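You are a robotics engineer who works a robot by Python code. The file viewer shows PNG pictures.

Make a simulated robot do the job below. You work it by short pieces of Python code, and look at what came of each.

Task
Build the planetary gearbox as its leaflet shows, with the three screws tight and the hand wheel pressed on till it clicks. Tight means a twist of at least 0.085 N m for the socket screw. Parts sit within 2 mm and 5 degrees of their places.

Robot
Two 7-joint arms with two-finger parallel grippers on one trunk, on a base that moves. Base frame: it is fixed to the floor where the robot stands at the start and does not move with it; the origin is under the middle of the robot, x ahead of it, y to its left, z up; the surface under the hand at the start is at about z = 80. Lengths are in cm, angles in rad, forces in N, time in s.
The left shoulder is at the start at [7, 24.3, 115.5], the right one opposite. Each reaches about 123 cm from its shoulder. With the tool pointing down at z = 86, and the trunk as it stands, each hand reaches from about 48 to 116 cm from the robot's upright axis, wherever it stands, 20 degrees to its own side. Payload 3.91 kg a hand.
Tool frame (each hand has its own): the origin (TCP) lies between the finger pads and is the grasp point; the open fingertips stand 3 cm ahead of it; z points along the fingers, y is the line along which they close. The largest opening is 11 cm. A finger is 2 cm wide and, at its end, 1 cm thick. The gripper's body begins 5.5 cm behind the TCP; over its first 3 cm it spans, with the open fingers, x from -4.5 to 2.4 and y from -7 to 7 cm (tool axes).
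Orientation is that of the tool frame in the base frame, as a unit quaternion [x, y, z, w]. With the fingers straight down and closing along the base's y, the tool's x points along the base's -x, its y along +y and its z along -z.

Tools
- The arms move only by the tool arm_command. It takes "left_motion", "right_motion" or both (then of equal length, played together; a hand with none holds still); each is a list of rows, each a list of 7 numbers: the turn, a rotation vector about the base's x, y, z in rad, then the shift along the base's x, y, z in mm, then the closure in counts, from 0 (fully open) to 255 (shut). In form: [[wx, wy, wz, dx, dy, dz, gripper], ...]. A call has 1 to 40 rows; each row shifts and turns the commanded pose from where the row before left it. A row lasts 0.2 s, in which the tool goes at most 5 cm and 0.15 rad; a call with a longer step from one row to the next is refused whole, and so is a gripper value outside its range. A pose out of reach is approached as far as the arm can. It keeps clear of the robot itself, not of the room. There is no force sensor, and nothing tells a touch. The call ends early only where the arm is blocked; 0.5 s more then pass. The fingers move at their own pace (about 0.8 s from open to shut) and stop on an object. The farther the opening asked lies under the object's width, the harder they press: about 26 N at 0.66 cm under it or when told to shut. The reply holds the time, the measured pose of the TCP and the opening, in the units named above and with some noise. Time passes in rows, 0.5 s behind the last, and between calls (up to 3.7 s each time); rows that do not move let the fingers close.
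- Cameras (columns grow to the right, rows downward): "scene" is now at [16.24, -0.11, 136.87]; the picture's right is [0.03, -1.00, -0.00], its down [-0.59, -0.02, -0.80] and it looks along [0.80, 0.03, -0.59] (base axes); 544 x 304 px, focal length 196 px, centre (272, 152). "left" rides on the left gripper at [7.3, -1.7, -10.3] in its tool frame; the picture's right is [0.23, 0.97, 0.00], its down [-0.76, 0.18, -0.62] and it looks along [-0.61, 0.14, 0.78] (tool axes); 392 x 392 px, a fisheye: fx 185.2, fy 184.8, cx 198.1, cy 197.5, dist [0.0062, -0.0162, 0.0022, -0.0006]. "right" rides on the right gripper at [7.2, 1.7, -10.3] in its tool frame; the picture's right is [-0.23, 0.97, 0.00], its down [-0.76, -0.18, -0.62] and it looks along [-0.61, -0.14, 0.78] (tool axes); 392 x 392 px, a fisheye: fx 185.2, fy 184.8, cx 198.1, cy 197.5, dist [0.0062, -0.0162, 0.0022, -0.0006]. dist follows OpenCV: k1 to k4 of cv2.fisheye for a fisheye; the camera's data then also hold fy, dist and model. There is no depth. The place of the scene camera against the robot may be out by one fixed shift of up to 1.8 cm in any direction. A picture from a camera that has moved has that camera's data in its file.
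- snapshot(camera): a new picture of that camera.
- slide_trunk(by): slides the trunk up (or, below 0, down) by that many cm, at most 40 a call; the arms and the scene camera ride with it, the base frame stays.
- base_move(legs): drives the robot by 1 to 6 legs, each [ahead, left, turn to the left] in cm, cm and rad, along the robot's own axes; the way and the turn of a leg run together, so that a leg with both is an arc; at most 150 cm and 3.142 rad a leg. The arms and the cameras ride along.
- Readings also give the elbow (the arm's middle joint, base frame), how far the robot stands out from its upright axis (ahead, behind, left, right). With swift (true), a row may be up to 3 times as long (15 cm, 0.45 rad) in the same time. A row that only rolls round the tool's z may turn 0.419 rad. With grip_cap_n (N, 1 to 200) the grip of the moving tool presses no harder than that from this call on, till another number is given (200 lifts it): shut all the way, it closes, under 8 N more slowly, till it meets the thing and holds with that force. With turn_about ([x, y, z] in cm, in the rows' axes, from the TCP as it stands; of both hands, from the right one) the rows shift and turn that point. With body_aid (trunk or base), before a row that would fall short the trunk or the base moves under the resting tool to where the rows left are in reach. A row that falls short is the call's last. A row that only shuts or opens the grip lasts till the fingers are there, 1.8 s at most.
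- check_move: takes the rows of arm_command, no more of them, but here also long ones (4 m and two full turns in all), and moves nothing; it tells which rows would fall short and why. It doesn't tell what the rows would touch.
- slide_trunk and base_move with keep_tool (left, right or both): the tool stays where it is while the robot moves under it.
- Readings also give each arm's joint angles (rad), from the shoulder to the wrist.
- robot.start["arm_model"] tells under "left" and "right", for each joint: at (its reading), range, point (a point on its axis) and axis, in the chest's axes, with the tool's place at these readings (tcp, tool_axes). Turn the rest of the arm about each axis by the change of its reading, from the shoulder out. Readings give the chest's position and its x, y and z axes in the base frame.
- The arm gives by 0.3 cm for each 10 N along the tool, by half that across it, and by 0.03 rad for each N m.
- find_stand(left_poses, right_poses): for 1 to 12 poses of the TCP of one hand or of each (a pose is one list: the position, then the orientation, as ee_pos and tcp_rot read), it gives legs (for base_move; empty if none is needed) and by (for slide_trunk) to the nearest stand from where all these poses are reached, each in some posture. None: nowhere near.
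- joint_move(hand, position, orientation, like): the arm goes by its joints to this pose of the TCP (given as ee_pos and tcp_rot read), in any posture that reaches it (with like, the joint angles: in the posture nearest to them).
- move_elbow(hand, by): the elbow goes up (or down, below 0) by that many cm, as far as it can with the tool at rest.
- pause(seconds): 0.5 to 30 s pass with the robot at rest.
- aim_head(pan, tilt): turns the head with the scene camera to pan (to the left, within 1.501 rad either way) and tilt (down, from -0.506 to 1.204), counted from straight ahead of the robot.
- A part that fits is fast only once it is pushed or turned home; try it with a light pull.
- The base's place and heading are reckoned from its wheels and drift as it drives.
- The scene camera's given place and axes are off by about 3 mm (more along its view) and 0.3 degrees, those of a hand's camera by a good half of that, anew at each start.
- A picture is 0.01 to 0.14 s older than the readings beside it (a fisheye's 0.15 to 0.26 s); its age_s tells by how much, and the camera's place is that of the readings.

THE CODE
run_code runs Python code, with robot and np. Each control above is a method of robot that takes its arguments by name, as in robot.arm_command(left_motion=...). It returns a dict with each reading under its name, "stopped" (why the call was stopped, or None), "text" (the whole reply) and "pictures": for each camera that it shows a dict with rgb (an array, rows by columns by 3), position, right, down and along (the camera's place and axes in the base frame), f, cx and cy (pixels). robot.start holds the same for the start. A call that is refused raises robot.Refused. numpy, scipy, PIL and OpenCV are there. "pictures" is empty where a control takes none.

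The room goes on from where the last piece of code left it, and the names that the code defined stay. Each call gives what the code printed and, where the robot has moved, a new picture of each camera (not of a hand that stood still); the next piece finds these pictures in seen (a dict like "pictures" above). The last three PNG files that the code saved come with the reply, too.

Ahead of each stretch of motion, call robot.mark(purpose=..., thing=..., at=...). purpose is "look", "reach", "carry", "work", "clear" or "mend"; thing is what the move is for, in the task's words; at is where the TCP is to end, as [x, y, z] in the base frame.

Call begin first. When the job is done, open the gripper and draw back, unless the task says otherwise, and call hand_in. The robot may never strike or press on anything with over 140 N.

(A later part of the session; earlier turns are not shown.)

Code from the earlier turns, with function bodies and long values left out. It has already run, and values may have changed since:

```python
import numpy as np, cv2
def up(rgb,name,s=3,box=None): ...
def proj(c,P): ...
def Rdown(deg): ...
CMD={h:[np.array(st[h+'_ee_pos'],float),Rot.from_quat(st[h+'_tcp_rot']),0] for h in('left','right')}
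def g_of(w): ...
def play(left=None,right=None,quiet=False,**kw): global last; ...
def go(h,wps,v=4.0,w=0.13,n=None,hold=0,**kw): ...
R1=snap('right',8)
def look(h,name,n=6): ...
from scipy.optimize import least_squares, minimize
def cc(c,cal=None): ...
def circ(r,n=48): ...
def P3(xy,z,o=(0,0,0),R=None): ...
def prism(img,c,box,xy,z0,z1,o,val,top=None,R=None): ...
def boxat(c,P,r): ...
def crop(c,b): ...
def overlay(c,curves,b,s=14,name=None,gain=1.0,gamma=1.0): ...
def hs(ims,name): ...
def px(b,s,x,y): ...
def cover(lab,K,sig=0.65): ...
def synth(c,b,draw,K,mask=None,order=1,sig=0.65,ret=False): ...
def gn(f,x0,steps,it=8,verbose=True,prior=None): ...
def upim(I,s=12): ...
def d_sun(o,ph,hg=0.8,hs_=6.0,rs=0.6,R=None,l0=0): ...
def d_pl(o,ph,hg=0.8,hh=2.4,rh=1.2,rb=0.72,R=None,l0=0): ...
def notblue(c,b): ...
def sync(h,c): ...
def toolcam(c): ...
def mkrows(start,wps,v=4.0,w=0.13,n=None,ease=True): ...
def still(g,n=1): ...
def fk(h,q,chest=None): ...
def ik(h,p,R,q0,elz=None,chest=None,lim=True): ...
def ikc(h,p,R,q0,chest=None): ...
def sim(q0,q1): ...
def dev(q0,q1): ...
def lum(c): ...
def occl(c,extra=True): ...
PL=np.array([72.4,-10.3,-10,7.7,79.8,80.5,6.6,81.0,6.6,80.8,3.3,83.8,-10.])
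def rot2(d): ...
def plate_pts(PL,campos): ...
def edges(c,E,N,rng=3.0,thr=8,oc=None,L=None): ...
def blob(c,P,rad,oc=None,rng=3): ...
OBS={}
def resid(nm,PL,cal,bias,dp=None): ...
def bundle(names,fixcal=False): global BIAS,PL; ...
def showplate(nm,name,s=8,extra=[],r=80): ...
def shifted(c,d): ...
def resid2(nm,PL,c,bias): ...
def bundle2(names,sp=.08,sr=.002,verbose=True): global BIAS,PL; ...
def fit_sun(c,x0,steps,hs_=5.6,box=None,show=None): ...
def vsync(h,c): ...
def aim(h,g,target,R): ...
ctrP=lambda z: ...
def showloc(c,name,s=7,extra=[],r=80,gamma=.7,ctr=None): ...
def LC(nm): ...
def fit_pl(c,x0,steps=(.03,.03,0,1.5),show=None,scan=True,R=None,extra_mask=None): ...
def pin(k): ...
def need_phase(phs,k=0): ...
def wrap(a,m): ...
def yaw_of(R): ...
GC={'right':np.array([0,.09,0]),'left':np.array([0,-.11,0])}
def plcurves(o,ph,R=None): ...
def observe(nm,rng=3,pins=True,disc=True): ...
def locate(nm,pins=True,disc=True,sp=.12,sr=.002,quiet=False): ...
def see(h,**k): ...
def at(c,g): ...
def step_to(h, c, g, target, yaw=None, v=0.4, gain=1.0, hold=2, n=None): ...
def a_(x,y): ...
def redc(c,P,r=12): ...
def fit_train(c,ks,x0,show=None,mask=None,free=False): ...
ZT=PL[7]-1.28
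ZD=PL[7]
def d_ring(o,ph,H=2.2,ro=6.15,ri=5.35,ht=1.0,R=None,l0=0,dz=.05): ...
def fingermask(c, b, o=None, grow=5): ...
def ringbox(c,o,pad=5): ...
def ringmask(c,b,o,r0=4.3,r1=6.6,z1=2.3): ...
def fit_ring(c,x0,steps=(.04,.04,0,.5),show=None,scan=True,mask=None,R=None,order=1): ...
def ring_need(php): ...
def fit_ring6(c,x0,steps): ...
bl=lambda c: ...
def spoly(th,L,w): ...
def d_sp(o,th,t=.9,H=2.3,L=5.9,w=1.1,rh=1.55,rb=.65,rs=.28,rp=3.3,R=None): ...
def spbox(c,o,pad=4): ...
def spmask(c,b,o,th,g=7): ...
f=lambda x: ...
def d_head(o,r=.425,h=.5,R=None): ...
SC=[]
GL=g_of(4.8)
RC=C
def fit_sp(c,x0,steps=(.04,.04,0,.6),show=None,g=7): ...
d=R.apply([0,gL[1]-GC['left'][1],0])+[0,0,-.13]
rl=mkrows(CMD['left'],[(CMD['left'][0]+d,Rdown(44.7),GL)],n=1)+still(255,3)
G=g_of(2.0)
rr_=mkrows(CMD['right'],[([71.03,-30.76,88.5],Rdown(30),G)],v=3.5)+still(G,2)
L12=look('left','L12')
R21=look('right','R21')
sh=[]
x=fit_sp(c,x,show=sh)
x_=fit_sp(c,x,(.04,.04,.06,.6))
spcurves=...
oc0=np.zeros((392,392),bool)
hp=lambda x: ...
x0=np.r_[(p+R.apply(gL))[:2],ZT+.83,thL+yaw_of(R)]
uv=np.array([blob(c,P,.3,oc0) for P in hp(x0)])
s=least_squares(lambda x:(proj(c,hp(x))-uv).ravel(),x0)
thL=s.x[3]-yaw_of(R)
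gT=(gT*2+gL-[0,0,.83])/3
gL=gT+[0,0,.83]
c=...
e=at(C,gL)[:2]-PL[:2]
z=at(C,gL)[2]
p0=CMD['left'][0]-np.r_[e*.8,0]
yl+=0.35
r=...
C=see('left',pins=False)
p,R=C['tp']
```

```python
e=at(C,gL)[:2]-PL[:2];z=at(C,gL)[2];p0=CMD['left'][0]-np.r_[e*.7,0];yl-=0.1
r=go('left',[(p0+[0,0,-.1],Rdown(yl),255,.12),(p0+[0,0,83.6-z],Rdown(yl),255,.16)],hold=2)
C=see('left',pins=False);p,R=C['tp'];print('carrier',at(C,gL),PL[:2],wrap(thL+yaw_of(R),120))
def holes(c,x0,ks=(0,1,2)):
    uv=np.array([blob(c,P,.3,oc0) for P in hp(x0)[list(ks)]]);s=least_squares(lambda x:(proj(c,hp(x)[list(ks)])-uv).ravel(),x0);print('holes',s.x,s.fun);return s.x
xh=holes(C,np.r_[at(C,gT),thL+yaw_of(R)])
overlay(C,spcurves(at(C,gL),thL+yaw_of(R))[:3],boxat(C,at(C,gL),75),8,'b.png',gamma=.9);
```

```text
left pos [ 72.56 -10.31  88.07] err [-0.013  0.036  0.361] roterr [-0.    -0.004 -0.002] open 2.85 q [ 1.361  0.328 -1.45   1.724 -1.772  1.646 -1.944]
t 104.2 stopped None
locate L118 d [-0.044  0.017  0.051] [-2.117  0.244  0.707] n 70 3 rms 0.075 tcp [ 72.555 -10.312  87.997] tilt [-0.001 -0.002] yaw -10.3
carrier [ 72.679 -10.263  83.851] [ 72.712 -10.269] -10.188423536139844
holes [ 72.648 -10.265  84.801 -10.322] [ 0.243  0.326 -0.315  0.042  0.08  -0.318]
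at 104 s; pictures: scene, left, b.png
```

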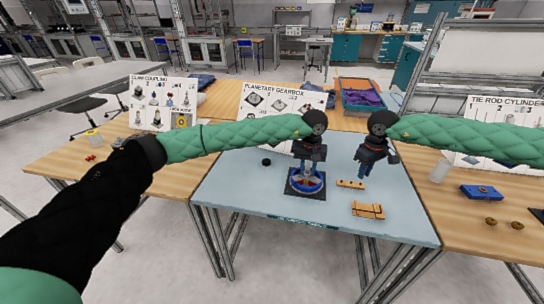

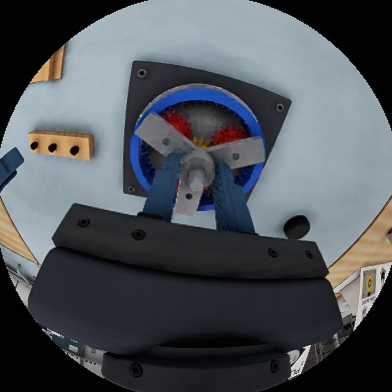

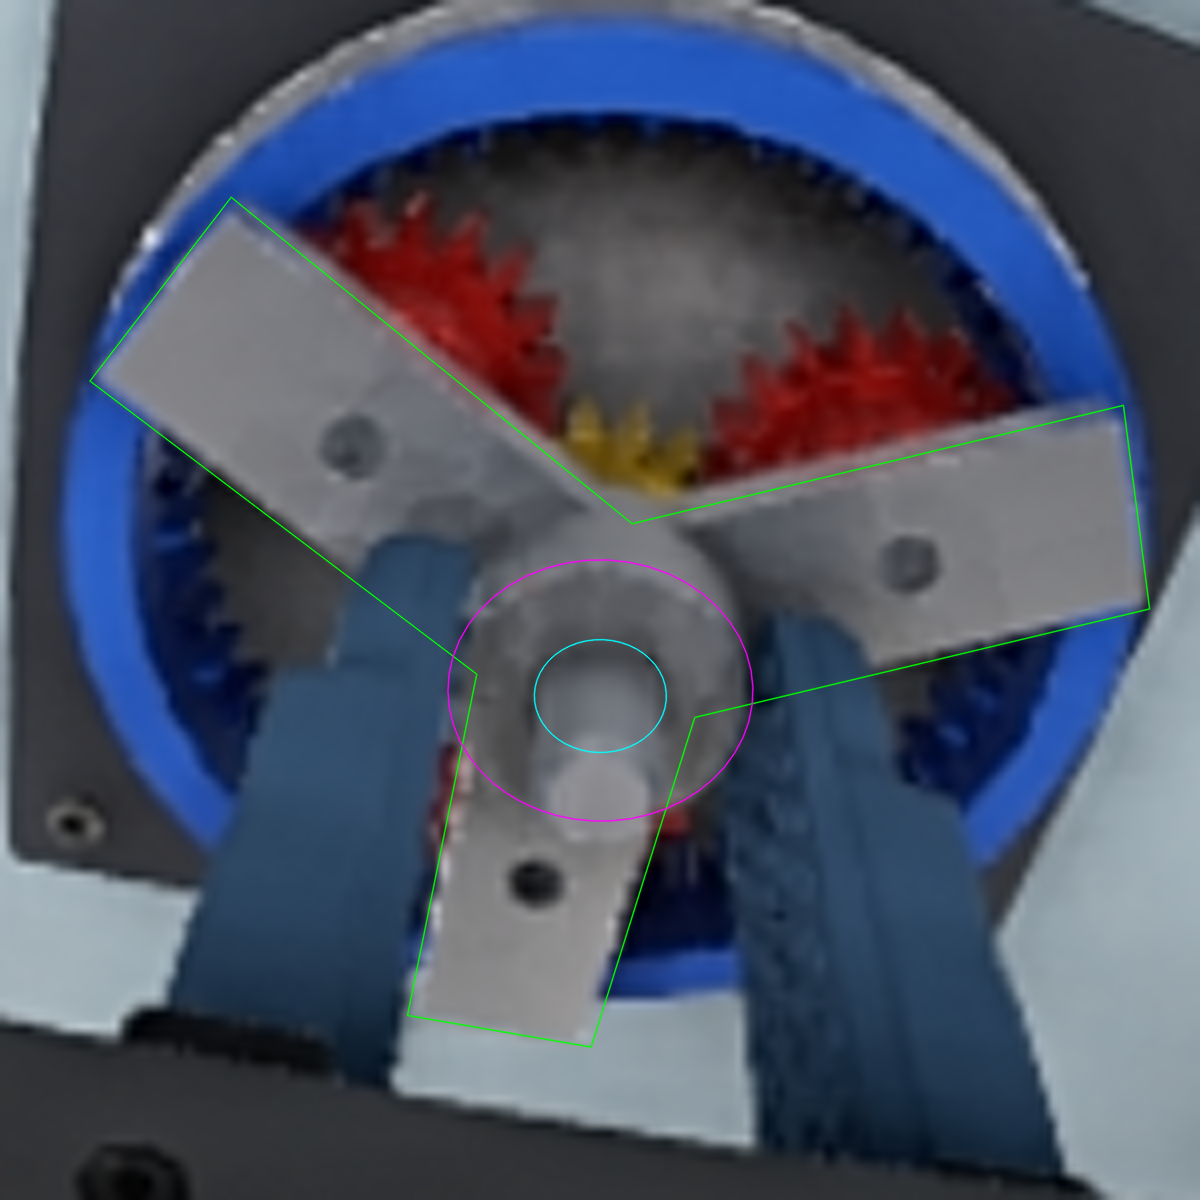

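```python
robot.mark(purpose='work',thing='carrier',at=[72.56,-10.3,87.9])
r=go('left',[(CMD['left'][0]+[0,0,-.25],Rdown(yl),255)],n=2,hold=2)
C2=see('left',pins=False);print('carrier',at(C2,gL),'was',at(C,gL));xh=holes(C2,xh)
def d_wh(o,r=2.0,h=1.5,R=None):
    def dr(lab,c,b): prism(lab,c,b,circ(r,32),0,h,o,1,2,R)
    return dr
vs=[LC(n) for n in('L0','L9','L10','L117','L115','R105','R108','R12')];vb=[(c,boxat(c,[84.3,5.8,81],int(2.9*185/np.linalg.norm(c['position']-[84.3,5.8,81]))+2)) for c in vs];ms=[fingermask(c,b) for c,b in vb]
fw=lambda x:np.concatenate([synth(c,b,d_wh(x[:3],x[3],x[4]),3,m,order=0) for (c,b),m in zip(vb,ms)])
xw=gn(fw,[84.3,5.8,ZT,1.9,1.4],[.06,.06,0,.04,.06],10)
hs([np.vstack([upim(np.clip(crop(c,b)*2.2,0,255),5),upim(synth(c,b,d_wh(xw[:3],xw[3],xw[4]),3,m,0,ret=True),5)]) for (c,b),m in zip(vb,ms)],'a.png')
```

```text
left pos [ 72.56 -10.31  88.06] err [-0.013  0.036  0.601] roterr [-0.    -0.002  0.   ] open 2.85 q [ 1.36   0.328 -1.45   1.723 -1.772  1.644 -1.944]
t 105.1 stopped None
locate L119 d [-0.037  0.027  0.047] [-2.586  0.282  0.721] n 70 3 rms 0.076 tcp [ 72.556 -10.307  87.995] tilt [-0.002 -0.002] yaw -10.3
carrier [ 72.681 -10.261  83.85 ] was [ 72.679 -10.263  83.851]
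holes [ 72.647 -10.262  84.805 -10.339] [ 0.22   0.321 -0.301  0.026  0.087 -0.299]
fit [84.468  6.052 80.145  2.187  1.322] rms 13.32
at 105 s; pictures: scene, a.png
```

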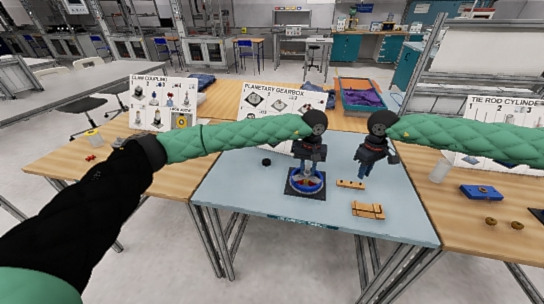

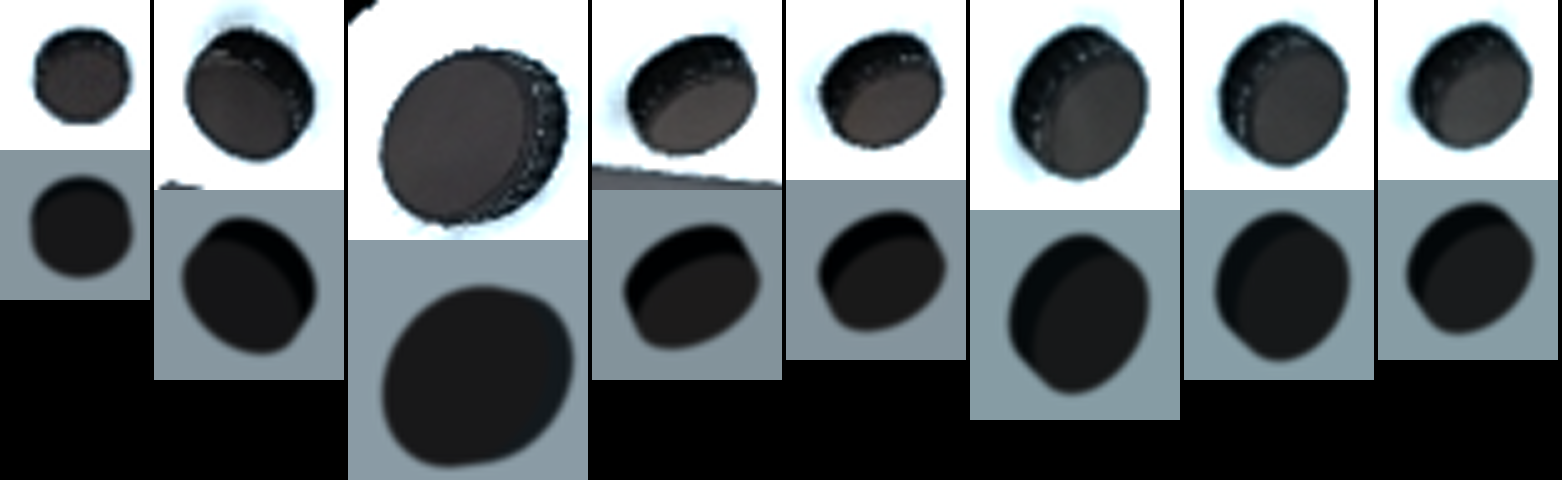

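```python
G=g_of(4.2);robot.mark(purpose='clear',thing='carrier',at=[76,16,95])
p0=CMD['left'][0].copy()
r=play(left=[[0,0,0,0,0,5.0,255]]+still(G,2)+mkrows([p0+[0,0,.5],Rdown(yl),G],[(p0+[0,0,6],Rdown(yl),G)],v=2)+still(G,1))
C=see('left',pins=False);LD=C;xh=holes(C,xh)
overlay(C,spcurves(np.r_[PL[:2],xh[2]-.83],PL[12])[:3],boxat(C,np.r_[PL[:2],83],65),9,'b.png',gamma=.9)
vsync('left',C)
r=go('left',[([76,16,95],Rdown(-10),G)],hold=0)
d=toolcam(R1)
ob=[(11,-1,px((103,165),12,362,100)),(11,1,px((253,136),12,168,114)),(5,-1,px((134,158),12,380,92)),(5,1,px((216,142),12,165,116))]
s=least_squares(lambda x:np.concatenate([proj(d,[x[0],x[1]+sg*(o/2+x[3]),x[2]])-uv for o,sg,uv in ob]),[1,0,3,0]);print('tip corner x,y0,z,excess',s.x,s.fun)
c=cc(R21);b=boxat(c,SC[2][:3],9);x=gn(lambda x:synth(c,b,d_head(x,.445,.6),2,fingermask(c,b),order=0),SC[2][:3],[.04,.04,0],6);print(c['tp'][0]);xs3=x
```

```text
left pos [ 72.64 -10.37  93.5 ] err [ 0.067 -0.024  0.041] roterr [-0.    -0.002  0.   ] open 4.17 q [ 1.415  0.325 -1.412  1.733 -1.712  1.695 -1.934]
t 107.1 stopped None
locate L120 d [-0.149  0.002 -0.377] [-0.26   0.662  1.14 ] n 65 3 rms 0.08 tcp [ 72.629 -10.423  93.288] tilt [-0.001 -0.002] yaw -10.3
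holes [ 72.697 -10.3    84.764 -10.547] [ 0.074  0.064 -0.081  0.029  0.008 -0.088]
left pos [75.88 15.98 95.32] err [-0.12 -0.02  0.32] roterr [-0.    -0.002 -0.004] open 4.17 q [ 1.41   0.749 -1.361  1.861 -1.665  1.693 -2.229]
t 109.2 stopped None
tip corner x,y0,z,excess [0.829 0.062 2.831 0.091] [-0.085  0.199 -0.119 -0.011  0.046 -0.31   0.134  0.131]
fit [ 71.171 -30.559  82.236] rms 10.07
[ 71.055 -30.632  88.77 ]
at 109 s; pictures: scene, left, b.png
```

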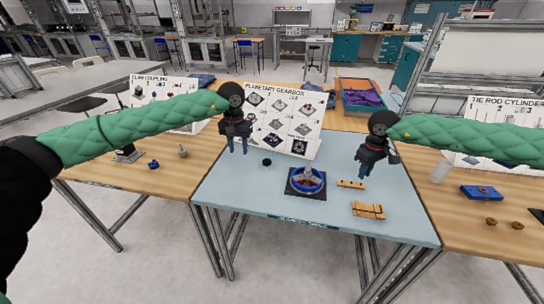

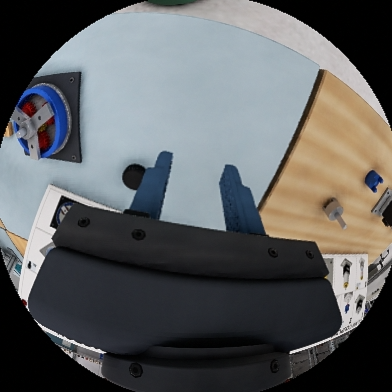

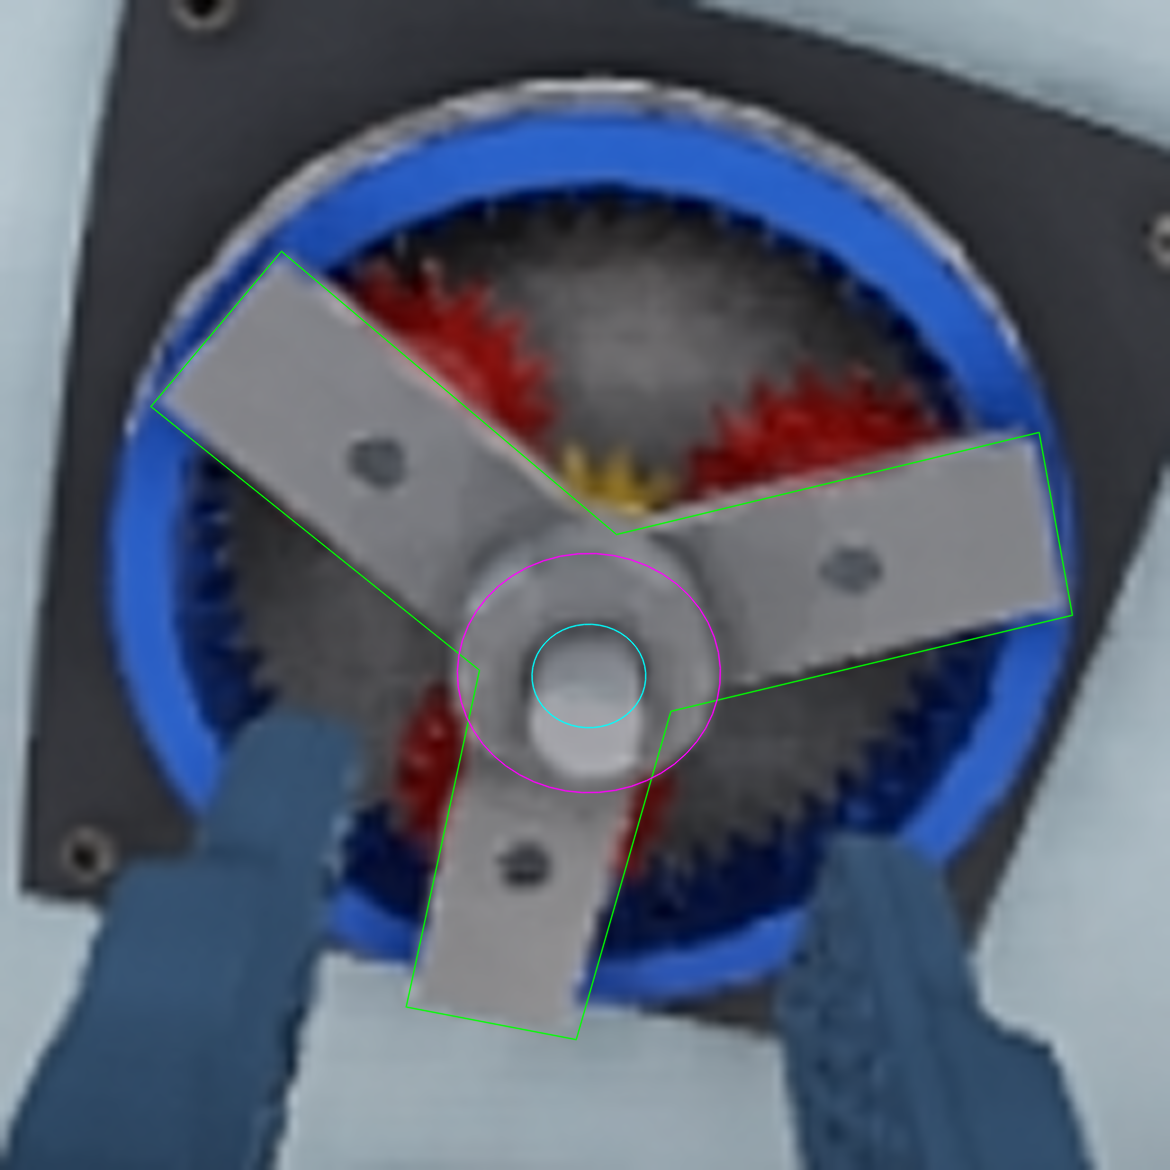

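```python
ob2=[(11,-1,px((103,165),12,455,290)),(5,-1,px((134,158),12,455,300))]
def fr(x): return np.concatenate([proj(d,[x[0],x[1]+sg*(o/2+x[3]),x[2]])-uv for o,sg,uv in ob]+[proj(d,[x[4],x[1]+sg*(o/2+x[3]),x[2]])-uv for o,sg,uv in ob2])
s=least_squares(fr,[1,0,3,0,-1]);print(s.x,s.fun)
xm=(s.x[0]+s.x[4])/2;GC['right']=np.array([np.clip(xm,-.15,.15),.06,0]);print(GC)
C21=locate('R21',pins=False);b=boxat(C21,SC[2][:3],9);x=gn(lambda x:synth(C21,b,d_head(x,.445,.6),2,fingermask(C21,b),order=0),SC[2][:3],[.04,.04,0],6)
vsync('right',C21);G=g_of(2.0)
tr=aim('right',GC['right'],[x[0],x[1],84.55],Rdown(30))
robot.mark(purpose='reach',thing='screw',at=[float(v) for v in tr])
r=go('right',[(tr+[0,0,1],Rdown(30),G),(tr,Rdown(30),G,.5)],v=1.5,hold=2)
C=see('right',pins=False);p,R=C['tp']
def fit_head(c,x0,steps=(.04,.04,0),r=11,h=.6,show=None):
    b=boxat(c,np.array(x0)-[0,0,.25],r);m=fingermask(c,b,grow=3)
    x=gn(lambda x:synth(c,b,d_head(x,.445,h),2,m,order=1),x0,steps,6,verbose=False)
    if show is not None: show+=[upim(crop(c,b)*(.6+.4*m[...,None]),12),upim(synth(c,b,d_head(x,.445,h),2,m,1,ret=True),12)]
    return x
sh=[];x=fit_head(C,x,show=sh);print(x,'in tool',R.inv().apply(x-p))
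hs(sh+[overlay(C,[],np.array([165,135,235,205]),10,gamma=.6)],'a.png')
```

```text
[ 0.802  0.053  2.887  0.111 -0.933] [-0.071  0.198 -0.199  0.004 -0.087 -0.277  0.209  0.119 -0.047  0.307  0.168 -0.326]
{'right': array([-0.065,  0.06 ,  0.   ]), 'left': array([0.  , 0.04, 0.  ])}
locate R21 d [-0.116 -0.235 -0.004] [-0.48   0.361 -0.111] n 46 1 rms 0.064 tcp [ 70.936 -30.873  88.763] tilt [ 0.003 -0.003] yaw 29.9
fit [ 71.043 -30.801  82.236] rms 10.48
right pos [ 71.12 -30.77  84.39] err [ 0.103  0.116 -0.16 ] roterr [-0.004 -0.001 -0.004] open 1.96 q [ 1.553  1.016 -1.761  1.957 -1.669  1.382 -2.71 ]
t 110.8 stopped None
locate R121 d [ 0.141 -0.121  0.063] [ 0.392  0.161 -0.856] n 31 1 rms 0.077 tcp [ 71.108 -30.903  84.518] tilt [-0.004 -0.003] yaw 29.9
[ 71.044 -30.828  82.236] in tool [0.02  0.107 2.282]
at 111 s; pictures: scene, right, a.png
```

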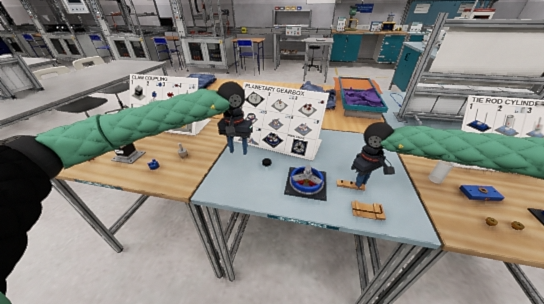

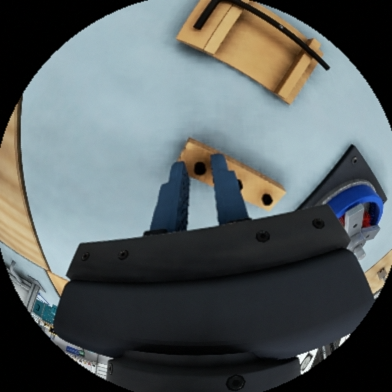

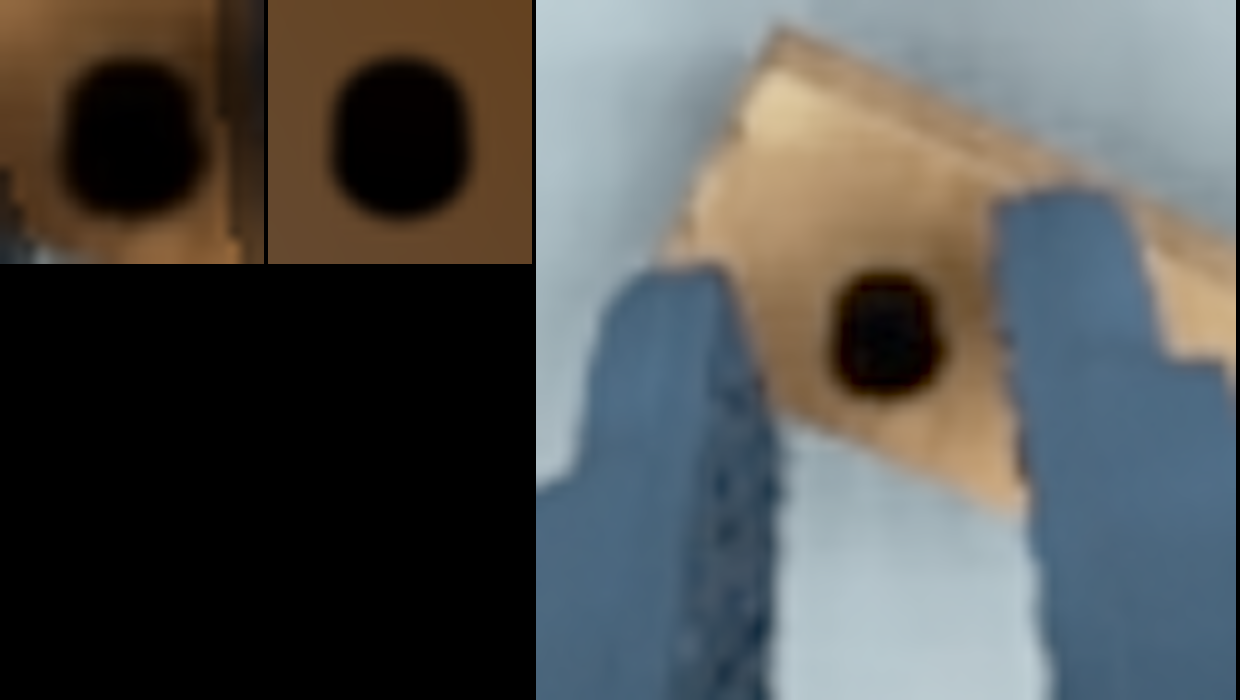

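```python
g0=R.inv().apply(x-p);d_=R.apply(np.r_[(g0-GC['right'])[:2]*.7,0])+[0,0,.04]
r=play(right=mkrows(CMD['right'],[(CMD['right'][0]+d_,Rdown(30),G)],n=1)+still(255,3))
Cg=see('right',pins=False);ims=[overlay(Cg,[],np.array([175,145,225,195]),14,gamma=.5)]
if .6<r['right_opening']<1.0:
    gH=np.array([-.04,.06,2.32]);ZC=84.77
    tr=aim('right',gH,np.r_[pin(2),ZC+2.3],Rdown(52))
    robot.mark(purpose='carry',thing='screw',at=[float(v) for v in tr-[0,0,1]])
    r=go('right',[(CMD['right'][0]+[0,0,1.8],Rdown(30),255,.6),([71,-27,90],Rdown(34),255,3),(tr+[0,-2,1],Rdown(50),255,3.5),(tr,Rdown(52),255,1.2)],hold=3)
    C=see('right',pins=False);p,R=C['tp'];print(at(C,gH),pin(2))
    ims.append(overlay(C,[P3(circ(.3),ZC,np.r_[pin(2),0]),P3(circ(.425),0,at(C,gH))],np.array([175,135,225,185]),14,gamma=.6))
hs(ims,'a.png')
```

```text
right pos [ 71.12 -30.77  84.41] err [ 0.172  0.117 -0.18 ] roterr [-0.002 -0.001 -0.004] open 0.9 q [ 1.553  1.018 -1.759  1.957 -1.667  1.382 -2.712]
t 112.1 stopped None
locate R122 d [ 0.122 -0.11   0.078] [ 0.449  0.276 -0.795] n 31 1 rms 0.047 tcp [ 71.088 -30.889  84.558] tilt [-0.003 -0.002] yaw 29.9
right pos [ 70.83 -12.61  89.26] err [ 0.233  0.241 -0.13 ] roterr [-0.003 -0.004 -0.003] open 0.9 q [ 1.588  0.74  -1.709  1.965 -1.62   1.447 -2.82 ]
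t 115.8 stopped None
locate R123 d [ 0.117  0.082 -0.003] [-0.966  2.017  0.376] n 82 3 rms 0.123 tcp [ 70.847 -12.595  89.3  ] tilt [-0.002 -0.   ] yaw 52.0
[ 70.825 -12.531  86.98 ] [ 70.574 -12.782]
at 116 s; pictures: scene, right, a.png
```

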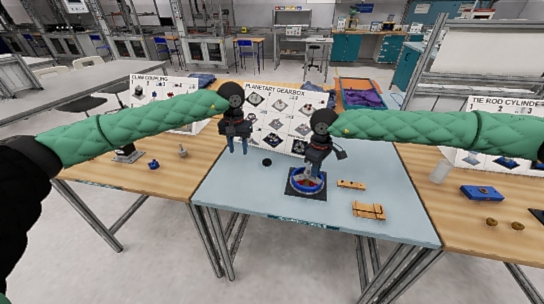

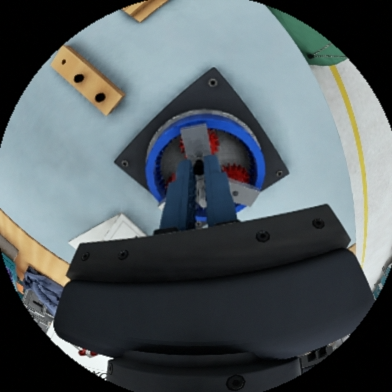

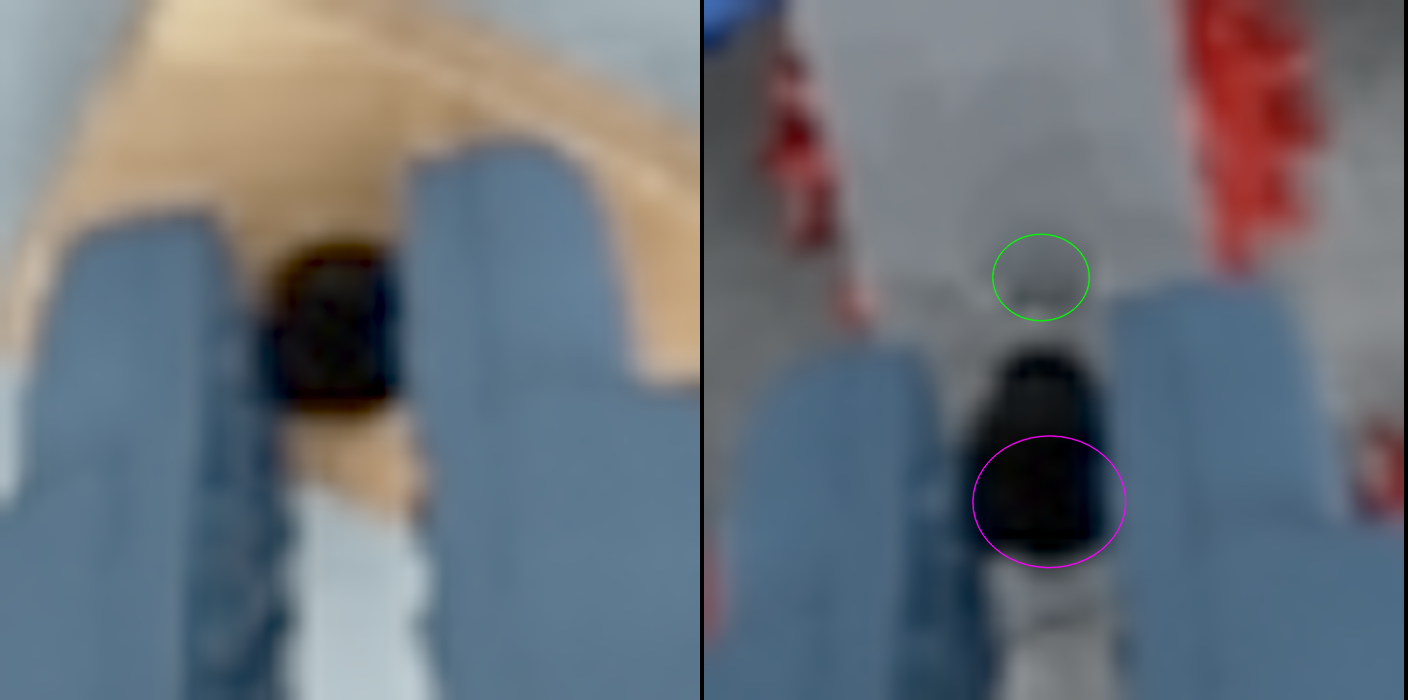

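```python
def d_screw(g,L,hh=.55,rh=.44,rs=.25):
    def dr(lab,c,b):
        if L>0: prism(lab,c,b,circ(rs,16),hh+L,hh,g,1,1)
        prism(lab,c,b,circ(rh,20),hh,0,g,1,1)
    return dr
def screw_in_hand(c,g,L,steps,show=None):
    d=toolcam(c);b=np.array([190,152,210,180]);m=fingermask(c,b,o=.95,grow=1)
    x=gn(lambda x:synth(d,b,d_screw(x[:3],x[3]),2,m,order=1),np.r_[g,L],steps,8)
    if show is not None: show+=[upim(crop(d,b)*(1+1.*m[...,None]),14),upim(synth(d,b,d_screw(x[:3],x[3]),2,m,1,ret=True)*2,14)]
    return x
sh=[];xa=screw_in_hand(Cg,gH,0,[.04,.04,0,0],sh);xb=screw_in_hand(C,xa[:3],1.0,[0,.04,0,.1],sh);xc=screw_in_hand(C,xa[:3],1.0,[.04,.04,0,.1],sh);hs(sh,'a.png')
names=['L0','L5','L6','L8','L9','L117','R1','R2','R5','R6','R7','R8','R9','R11','R12','R13','R16','R101','R103','R104','R105','R107','R108','R110','R114','R123']
observe('R123',1.5,pins=False)
print(OBS['R123'][2].sum(),[b is not None for b in OBS['R123'][3]])
up(C['rgb'],'b.png',7,(105,55,300,230))
```

```text
fit [ 0.054 -0.009  2.32   0.   ] rms 11.04
fit [0.054 0.018 2.32  0.808] rms 6.89
fit [0.012 0.011 2.32  0.874] rms 6.31
81 [False, False, True, True, False, False, False]
at 116 s; pictures: a.png, b.png
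```

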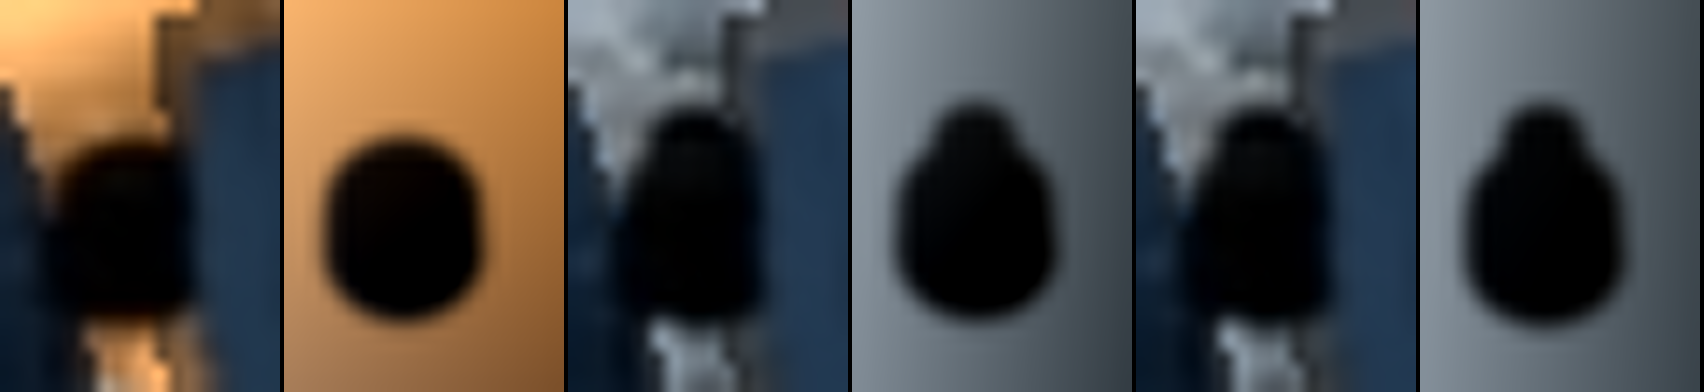

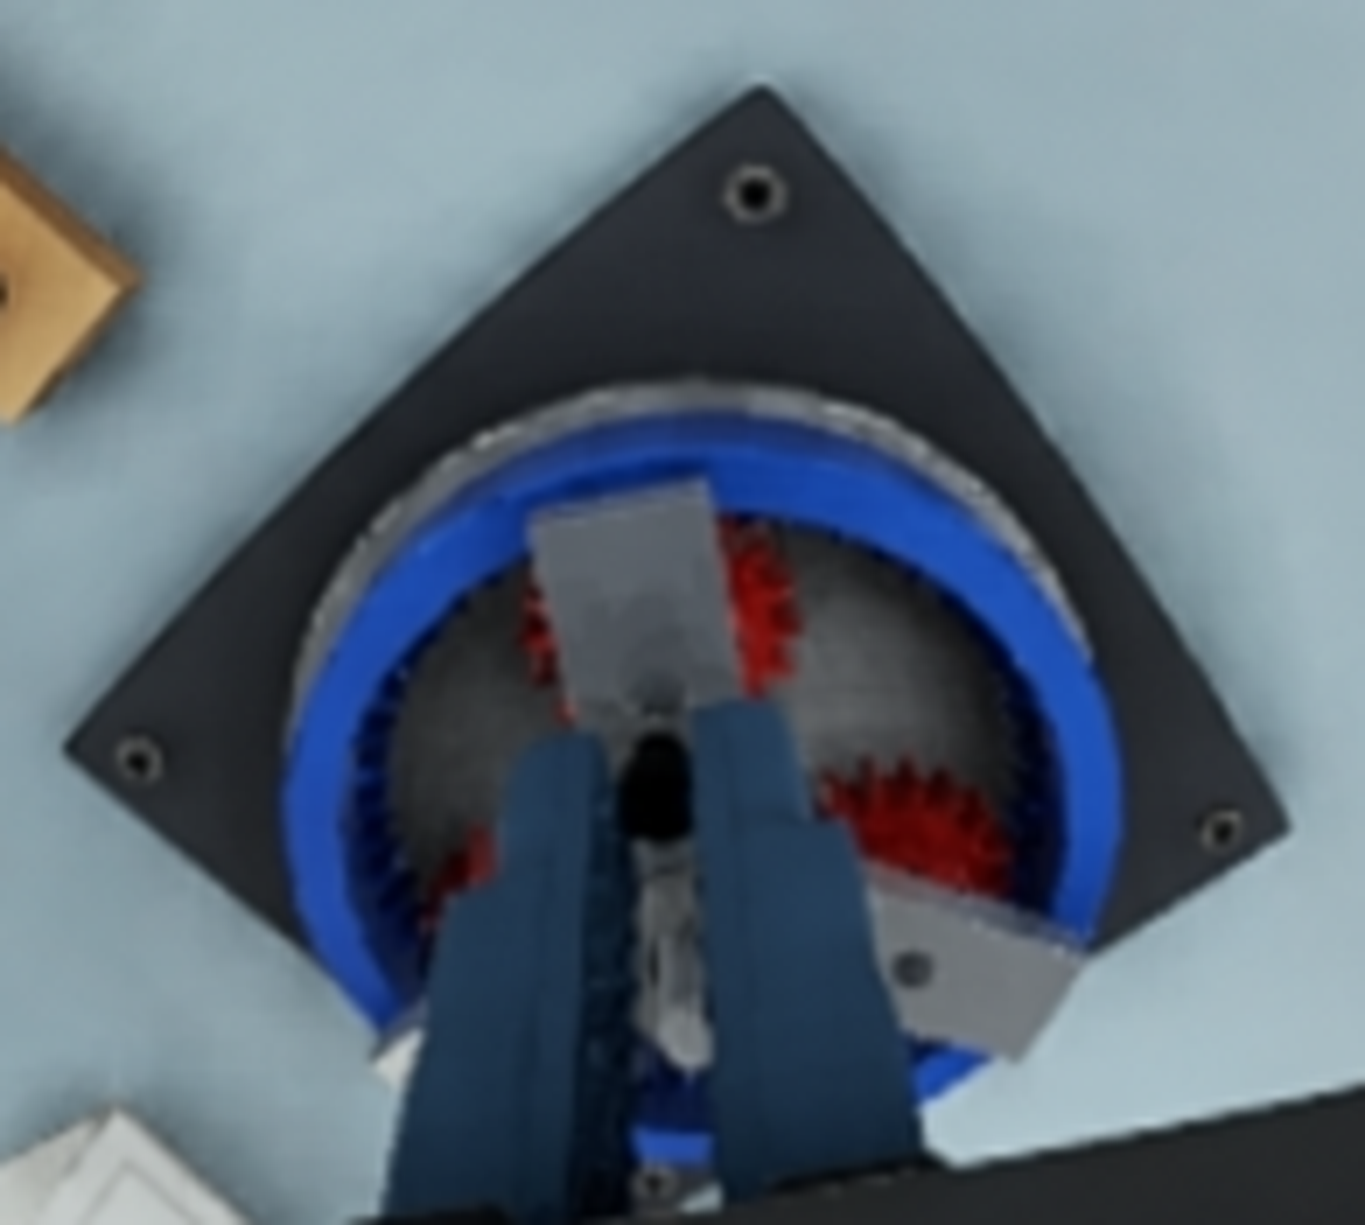

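```python
gH=np.array([.03,.03,2.32]);gTip=gH+[0,0,1.45]
CMD['right'][0]=C['tp'][0].copy()
step_to('right',C,gTip,np.r_[pin(2),ZC+.3],gain=.85,n=2)
C=see('right',pins=False);e=at(C,gTip)[:2]-pin(2);print(at(C,gTip),e)
ims=[overlay(C,[P3(circ(.3),ZC,np.r_[pin(2),0])],np.array([175,135,225,185]),14,gamma=.6)]
if np.linalg.norm(e)<.08:
    p0=CMD['right'][0]-np.r_[e*.6,0];z=at(C,gTip)[2]
    r=go('right',[(p0+[0,0,ZC-.65-z],Rdown(52),255,.16)],hold=2)
    C=see('right',pins=False);print(at(C,gTip),'cmd z tip',ZC-.65)
    ims.append(overlay(C,[P3(circ(.3),ZC,np.r_[pin(2),0])],np.array([175,135,225,185]),14,gamma=.6))
hs(ims,'a.png')
```

```text
locate R124 d [ 0.129 -0.054  0.036] [-1.777  4.205  1.273] n 81 3 rms 0.116 tcp [ 70.645 -12.915  88.896] tilt [-0.004  0.002] yaw 52.0
[ 70.595 -12.936  85.126] [ 0.021 -0.154]
at 117 s; pictures: scene, right, a.png
```

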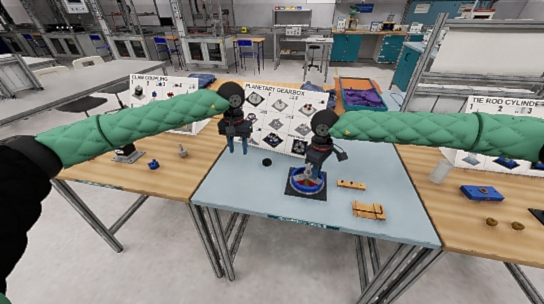

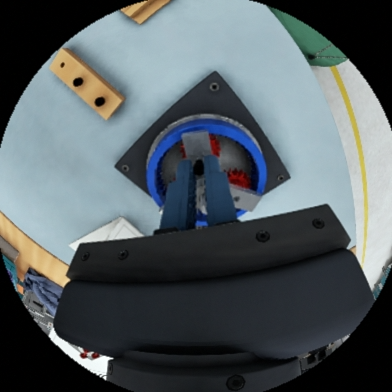

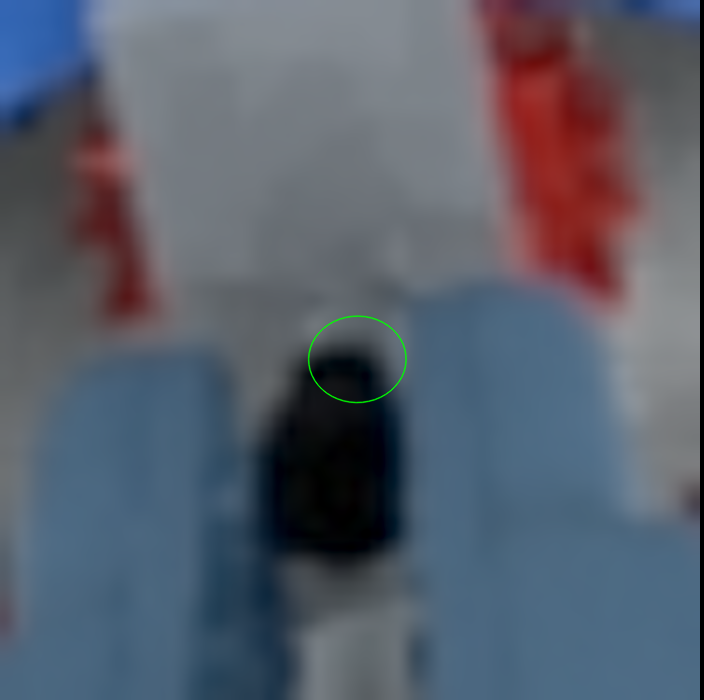

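```python
step_to('right',C,gTip,np.r_[pin(2),ZC+.2],gain=.62,n=1)
C=see('right',pins=False);e=at(C,gTip)[:2]-pin(2);print(at(C,gTip),e)
ims=[overlay(C,[P3(circ(.3),ZC,np.r_[pin(2),0])],np.array([175,135,225,185]),14,gamma=.6)]
if np.linalg.norm(e)<.07:
    p0=CMD['right'][0]-np.r_[e*.4,0];z=at(C,gTip)[2]
    r=go('right',[(p0+[0,0,ZC-.65-z],Rdown(52),255,.16)],hold=2)
    C=see('right',pins=False);print(at(C,gTip),'cmd z tip',ZC-.65)
    ims.append(overlay(C,[P3(circ(.3),ZC,np.r_[pin(2),0])],np.array([175,135,225,185]),14,gamma=.6))
hs(ims,'a.png')
```

```text
locate R125 d [ 0.145 -0.044  0.063] [-2.887  1.829  0.521] n 80 3 rms 0.106 tcp [ 70.643 -12.806  88.703] tilt [-0.004  0.001] yaw 52.0
[ 70.599 -12.825  84.933] [ 0.025 -0.043]
right pos [ 70.53 -12.81  87.87] err [-0.097 -0.179 -0.001] roterr [-0.002 -0.001 -0.003] open 0.89 q [ 1.573  0.744 -1.716  1.967 -1.639  1.433 -2.817]
t 119.3 stopped None
locate R126 d [-0.013 -0.017  0.053] [-2.884  5.343  1.424] n 83 3 rms 0.1 tcp [ 70.617 -12.825  87.887] tilt [-0.004  0.002] yaw 52.0
[ 70.57  -12.845  84.117] cmd z tip 84.11999999999999
at 119 s; pictures: scene, right, a.png
```

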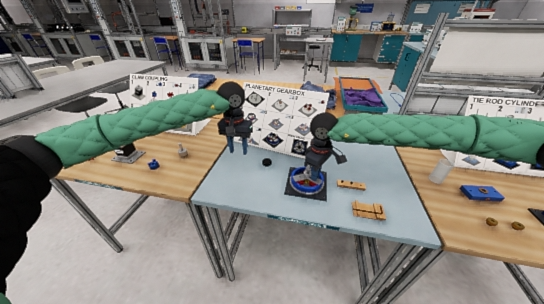

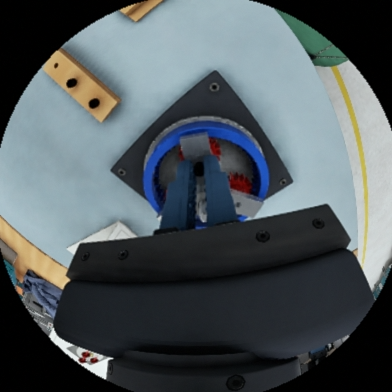

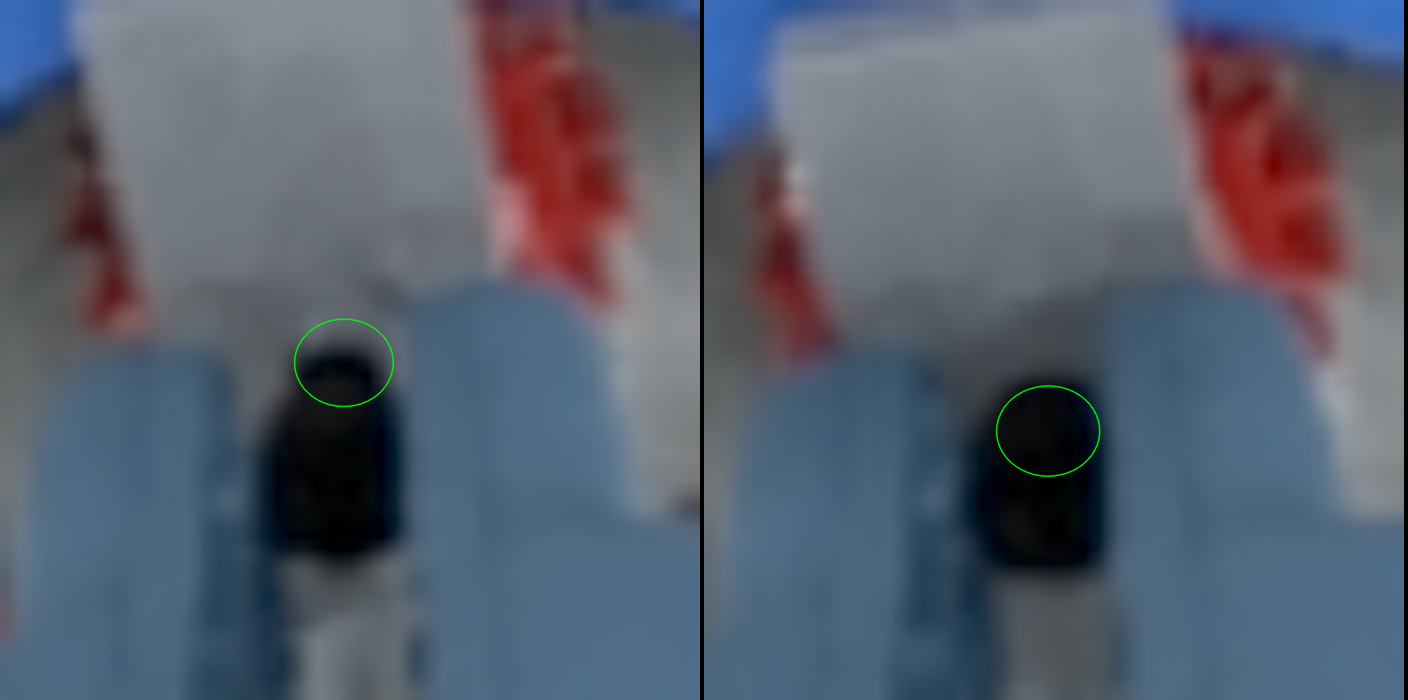

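```python
def roll_rows(deg,dz=0.,g=255,w=.36,dxy=(0,0)):
    n=int(np.ceil(abs(np.radians(deg))/w))
    return [[0,0,float(np.radians(deg)/n),dxy[0]*10/n,dxy[1]*10/n,dz*10/n,float(g)] for _ in range(n)]
robot.mark(purpose='work',thing='screw',at=[70.6,-12.8,87.65])
z0cmd=CMD['right'][0][2]-C['tp'][0][2]
r=play(right=[[0,0,0,0,0,-1.5,255]]+still(255,2))
Ca=see('right',pins=False);print('tip',at(Ca,gTip),'dz vs cmd',Ca['tp'][0][2]-(CMD['right'][0][2]-z0cmd))
r=play(right=roll_rows(-90)+still(255,2))
Cb=see('right',pins=False);print('tip',at(Cb,gTip),'dz vs cmd',Cb['tp'][0][2]-(CMD['right'][0][2]-z0cmd));print(r['text'])
hs([overlay(c,[],np.array([165,135,235,200]),9,gamma=.6) for c in(Ca,Cb)],'a.png')
```

```text
right pos [ 70.53 -12.81  87.87] err [-0.097 -0.179  0.149] roterr [-0.003 -0.004 -0.003] open 0.89 q [ 1.573  0.742 -1.716  1.967 -1.639  1.435 -2.817]
t 120.0 stopped None
locate R127 d [ 0.001 -0.019  0.059] [-2.281  5.974  1.522] n 82 3 rms 0.098 tcp [ 70.62  -12.822  87.89 ] tilt [-0.004  0.002] yaw 52.0
tip [ 70.571 -12.844  84.12 ] dz vs cmd 0.1529704500924396
right pos [ 70.66 -13.07  87.89] err [ 0.033 -0.439  0.169] roterr [-0.002  0.005 -0.001] open 0.89 q [ 1.539  0.744 -1.688  1.96  -1.651  1.452 -1.255]
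t 121.5 stopped None
locate R128 d [-0.166 -0.003 -0.011] [ 1.307 -0.586  8.684] n 71 3 rms 0.05 tcp [ 70.51  -12.801  87.842] tilt [-0.001  0.004] yaw -37.4
tip [ 70.488 -12.761  84.072] dz vs cmd 0.10523944755338732
t: 121.5
left_ee_pos: [75.86, 16.0, 95.15]
left_tcp_rot: [0.089, 0.996, 0.0, 0.001]
left_opening: 4.17
left_joint angles: [1.407, 0.749, -1.368, 1.861, -1.672, 1.684, -2.227]
left_elbow: [48.21, 58.42, 109.48]
right_ee_pos: [70.66, -13.07, 87.89]
right_tcp_rot: [0.326, 0.946, -0.002, -0.002]
right_opening: 0.89
right_joint angles: [1.539, 0.744, -1.688, 1.96, -1.651, 1.452, -1.255]
right_elbow: [49.34, -58.07, 113.37]
right joints allow a turn about the tool's z of: [4.189, -1.745]
trunk travel left (down, up): [-59.5, 34.5]
robot x, y, heading: [-0.34, -0.21, 0.003]
stands out: [81.6, 27.0, 67.2, 66.4]
chest position: [1.06, 0.06, 115.59]
chest axes: [[1.0, 0.0, -0.0098], [0.0, 1.0, -0.0001], [0.0098, 0.0001, 1.0]]
head pan, tilt: [0.033, 0.628]
at 122 s; pictures: scene, right, a.png
```

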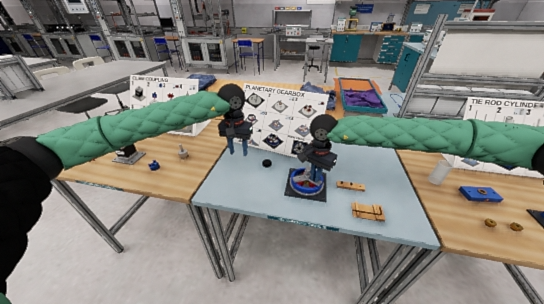

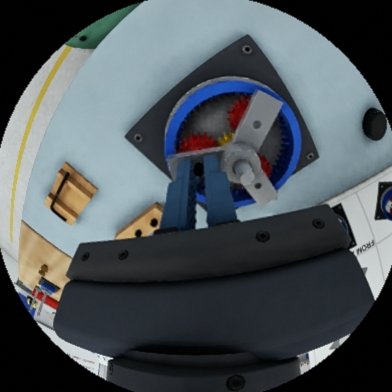

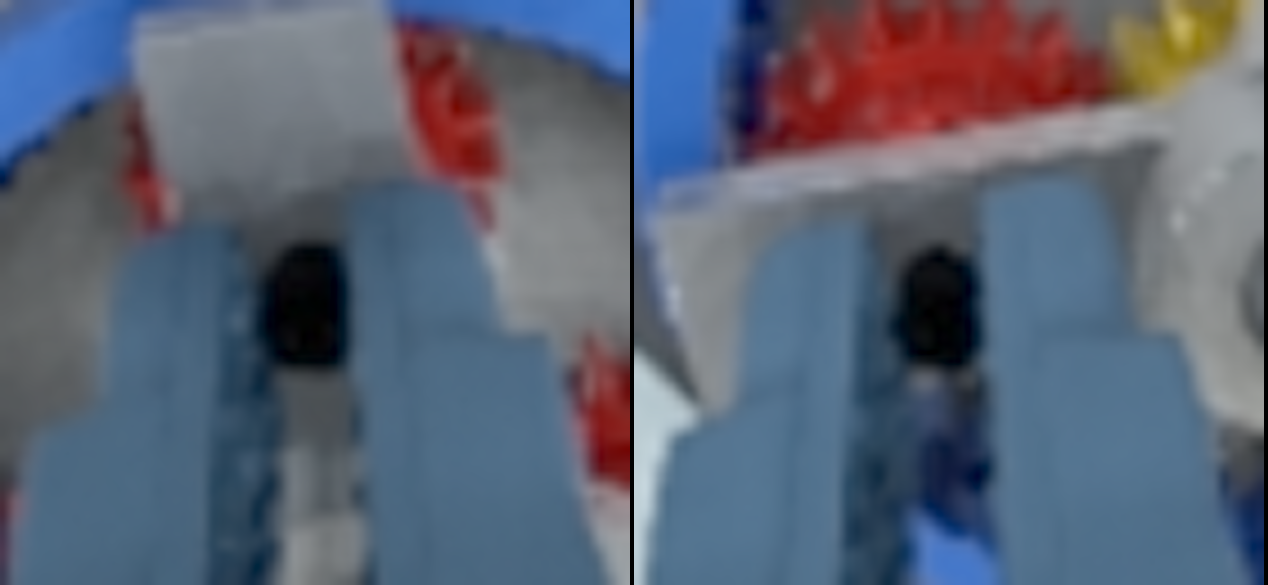

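```python
out=[]
for dg in(-117,-117):
    r=play(right=roll_rows(dg,-.03)+still(255,2))
    c=see('right',pins=False);p,R=c['tp'];print('tip',at(c,gTip),'dz vs cmd',p[2]-(CMD['right'][0][2]-z0cmd),'yaw lag',wrap(yaw_of(R)-yaw_of(CMD['right'][1]),360),'pin in tool',R.inv().apply(np.r_[pin(2),85.5]-p));out.append(c)
    if r['stopped']: break
print(r['text'])
hs([overlay(c,[],np.array([165,135,235,200]),9,gamma=.6) for c in out],'a.png')
```

```text
right pos [ 70.6  -12.86  87.86] err [-0.027 -0.229  0.169] roterr [0.009 0.006 0.001] open 0.88 q [ 1.499  0.75  -1.634  1.963 -1.663  1.48   0.782]
t 123.2 stopped None
locate R129 d [0.068 0.181 0.08 ] [-0.282 -2.006  6.805] n 60 3 rms 0.069 tcp [ 70.596 -12.725  87.803] tilt [0.007 0.005] yaw -154.5
tip [ 70.619 -12.714  84.033] dz vs cmd 0.09575794025649031 yaw lag 0.5103841737789026 pin in tool [-0.041  0.061  2.303]
right pos [ 70.62 -12.88  87.8 ] err [-0.007 -0.249  0.139] roterr [ 0.004 -0.001 -0.002] open 0.88 q [ 1.44   0.75  -1.567  1.965 -1.702  1.52   2.824]
t 125.0 stopped None
locate R130 d [ 0.22  -0.114  0.06 ] [-1.695  0.608  7.215] n 82 2 rms 0.111 tcp [ 70.659 -12.836  87.791] tilt [0. 0.] yaw 88.3
tip [ 70.626 -12.865  84.021] dz vs cmd 0.1134636244875935 yaw lag 0.3213429950762361 pin in tool [-0.051  0.085  2.291]
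t: 125.0
left_ee_pos: [75.88, 16.04, 95.16]
left_tcp_rot: [0.089, 0.996, 0.0, 0.001]
left_opening: 4.17
left_joint angles: [1.407, 0.749, -1.368, 1.861, -1.672, 1.684, -2.227]
left_elbow: [48.47, 58.52, 109.45]
right_ee_pos: [70.62, -12.88, 87.8]
right_tcp_rot: [-0.694, 0.72, 0.001, 0.002]
right_opening: 0.88
right_joint angles: [1.44, 0.75, -1.567, 1.965, -1.702, 1.52, 2.824]
right_elbow: [48.79, -58.3, 110.24]
right joints allow a turn about the tool's z of: [0.175, -5.76]
trunk travel left (down, up): [-60.1, 33.9]
robot x, y, heading: [-0.34, -0.21, 0.003]
stands out: [81.6, 27.0, 67.2, 66.2]
chest position: [1.22, -0.07, 115.44]
chest axes: [[1.0, 0.0001, -0.0098], [-0.0001, 1.0, -0.0005], [0.0098, 0.0005, 1.0]]
head pan, tilt: [0.033, 0.628]
at 125 s; pictures: scene, right, a.png
```

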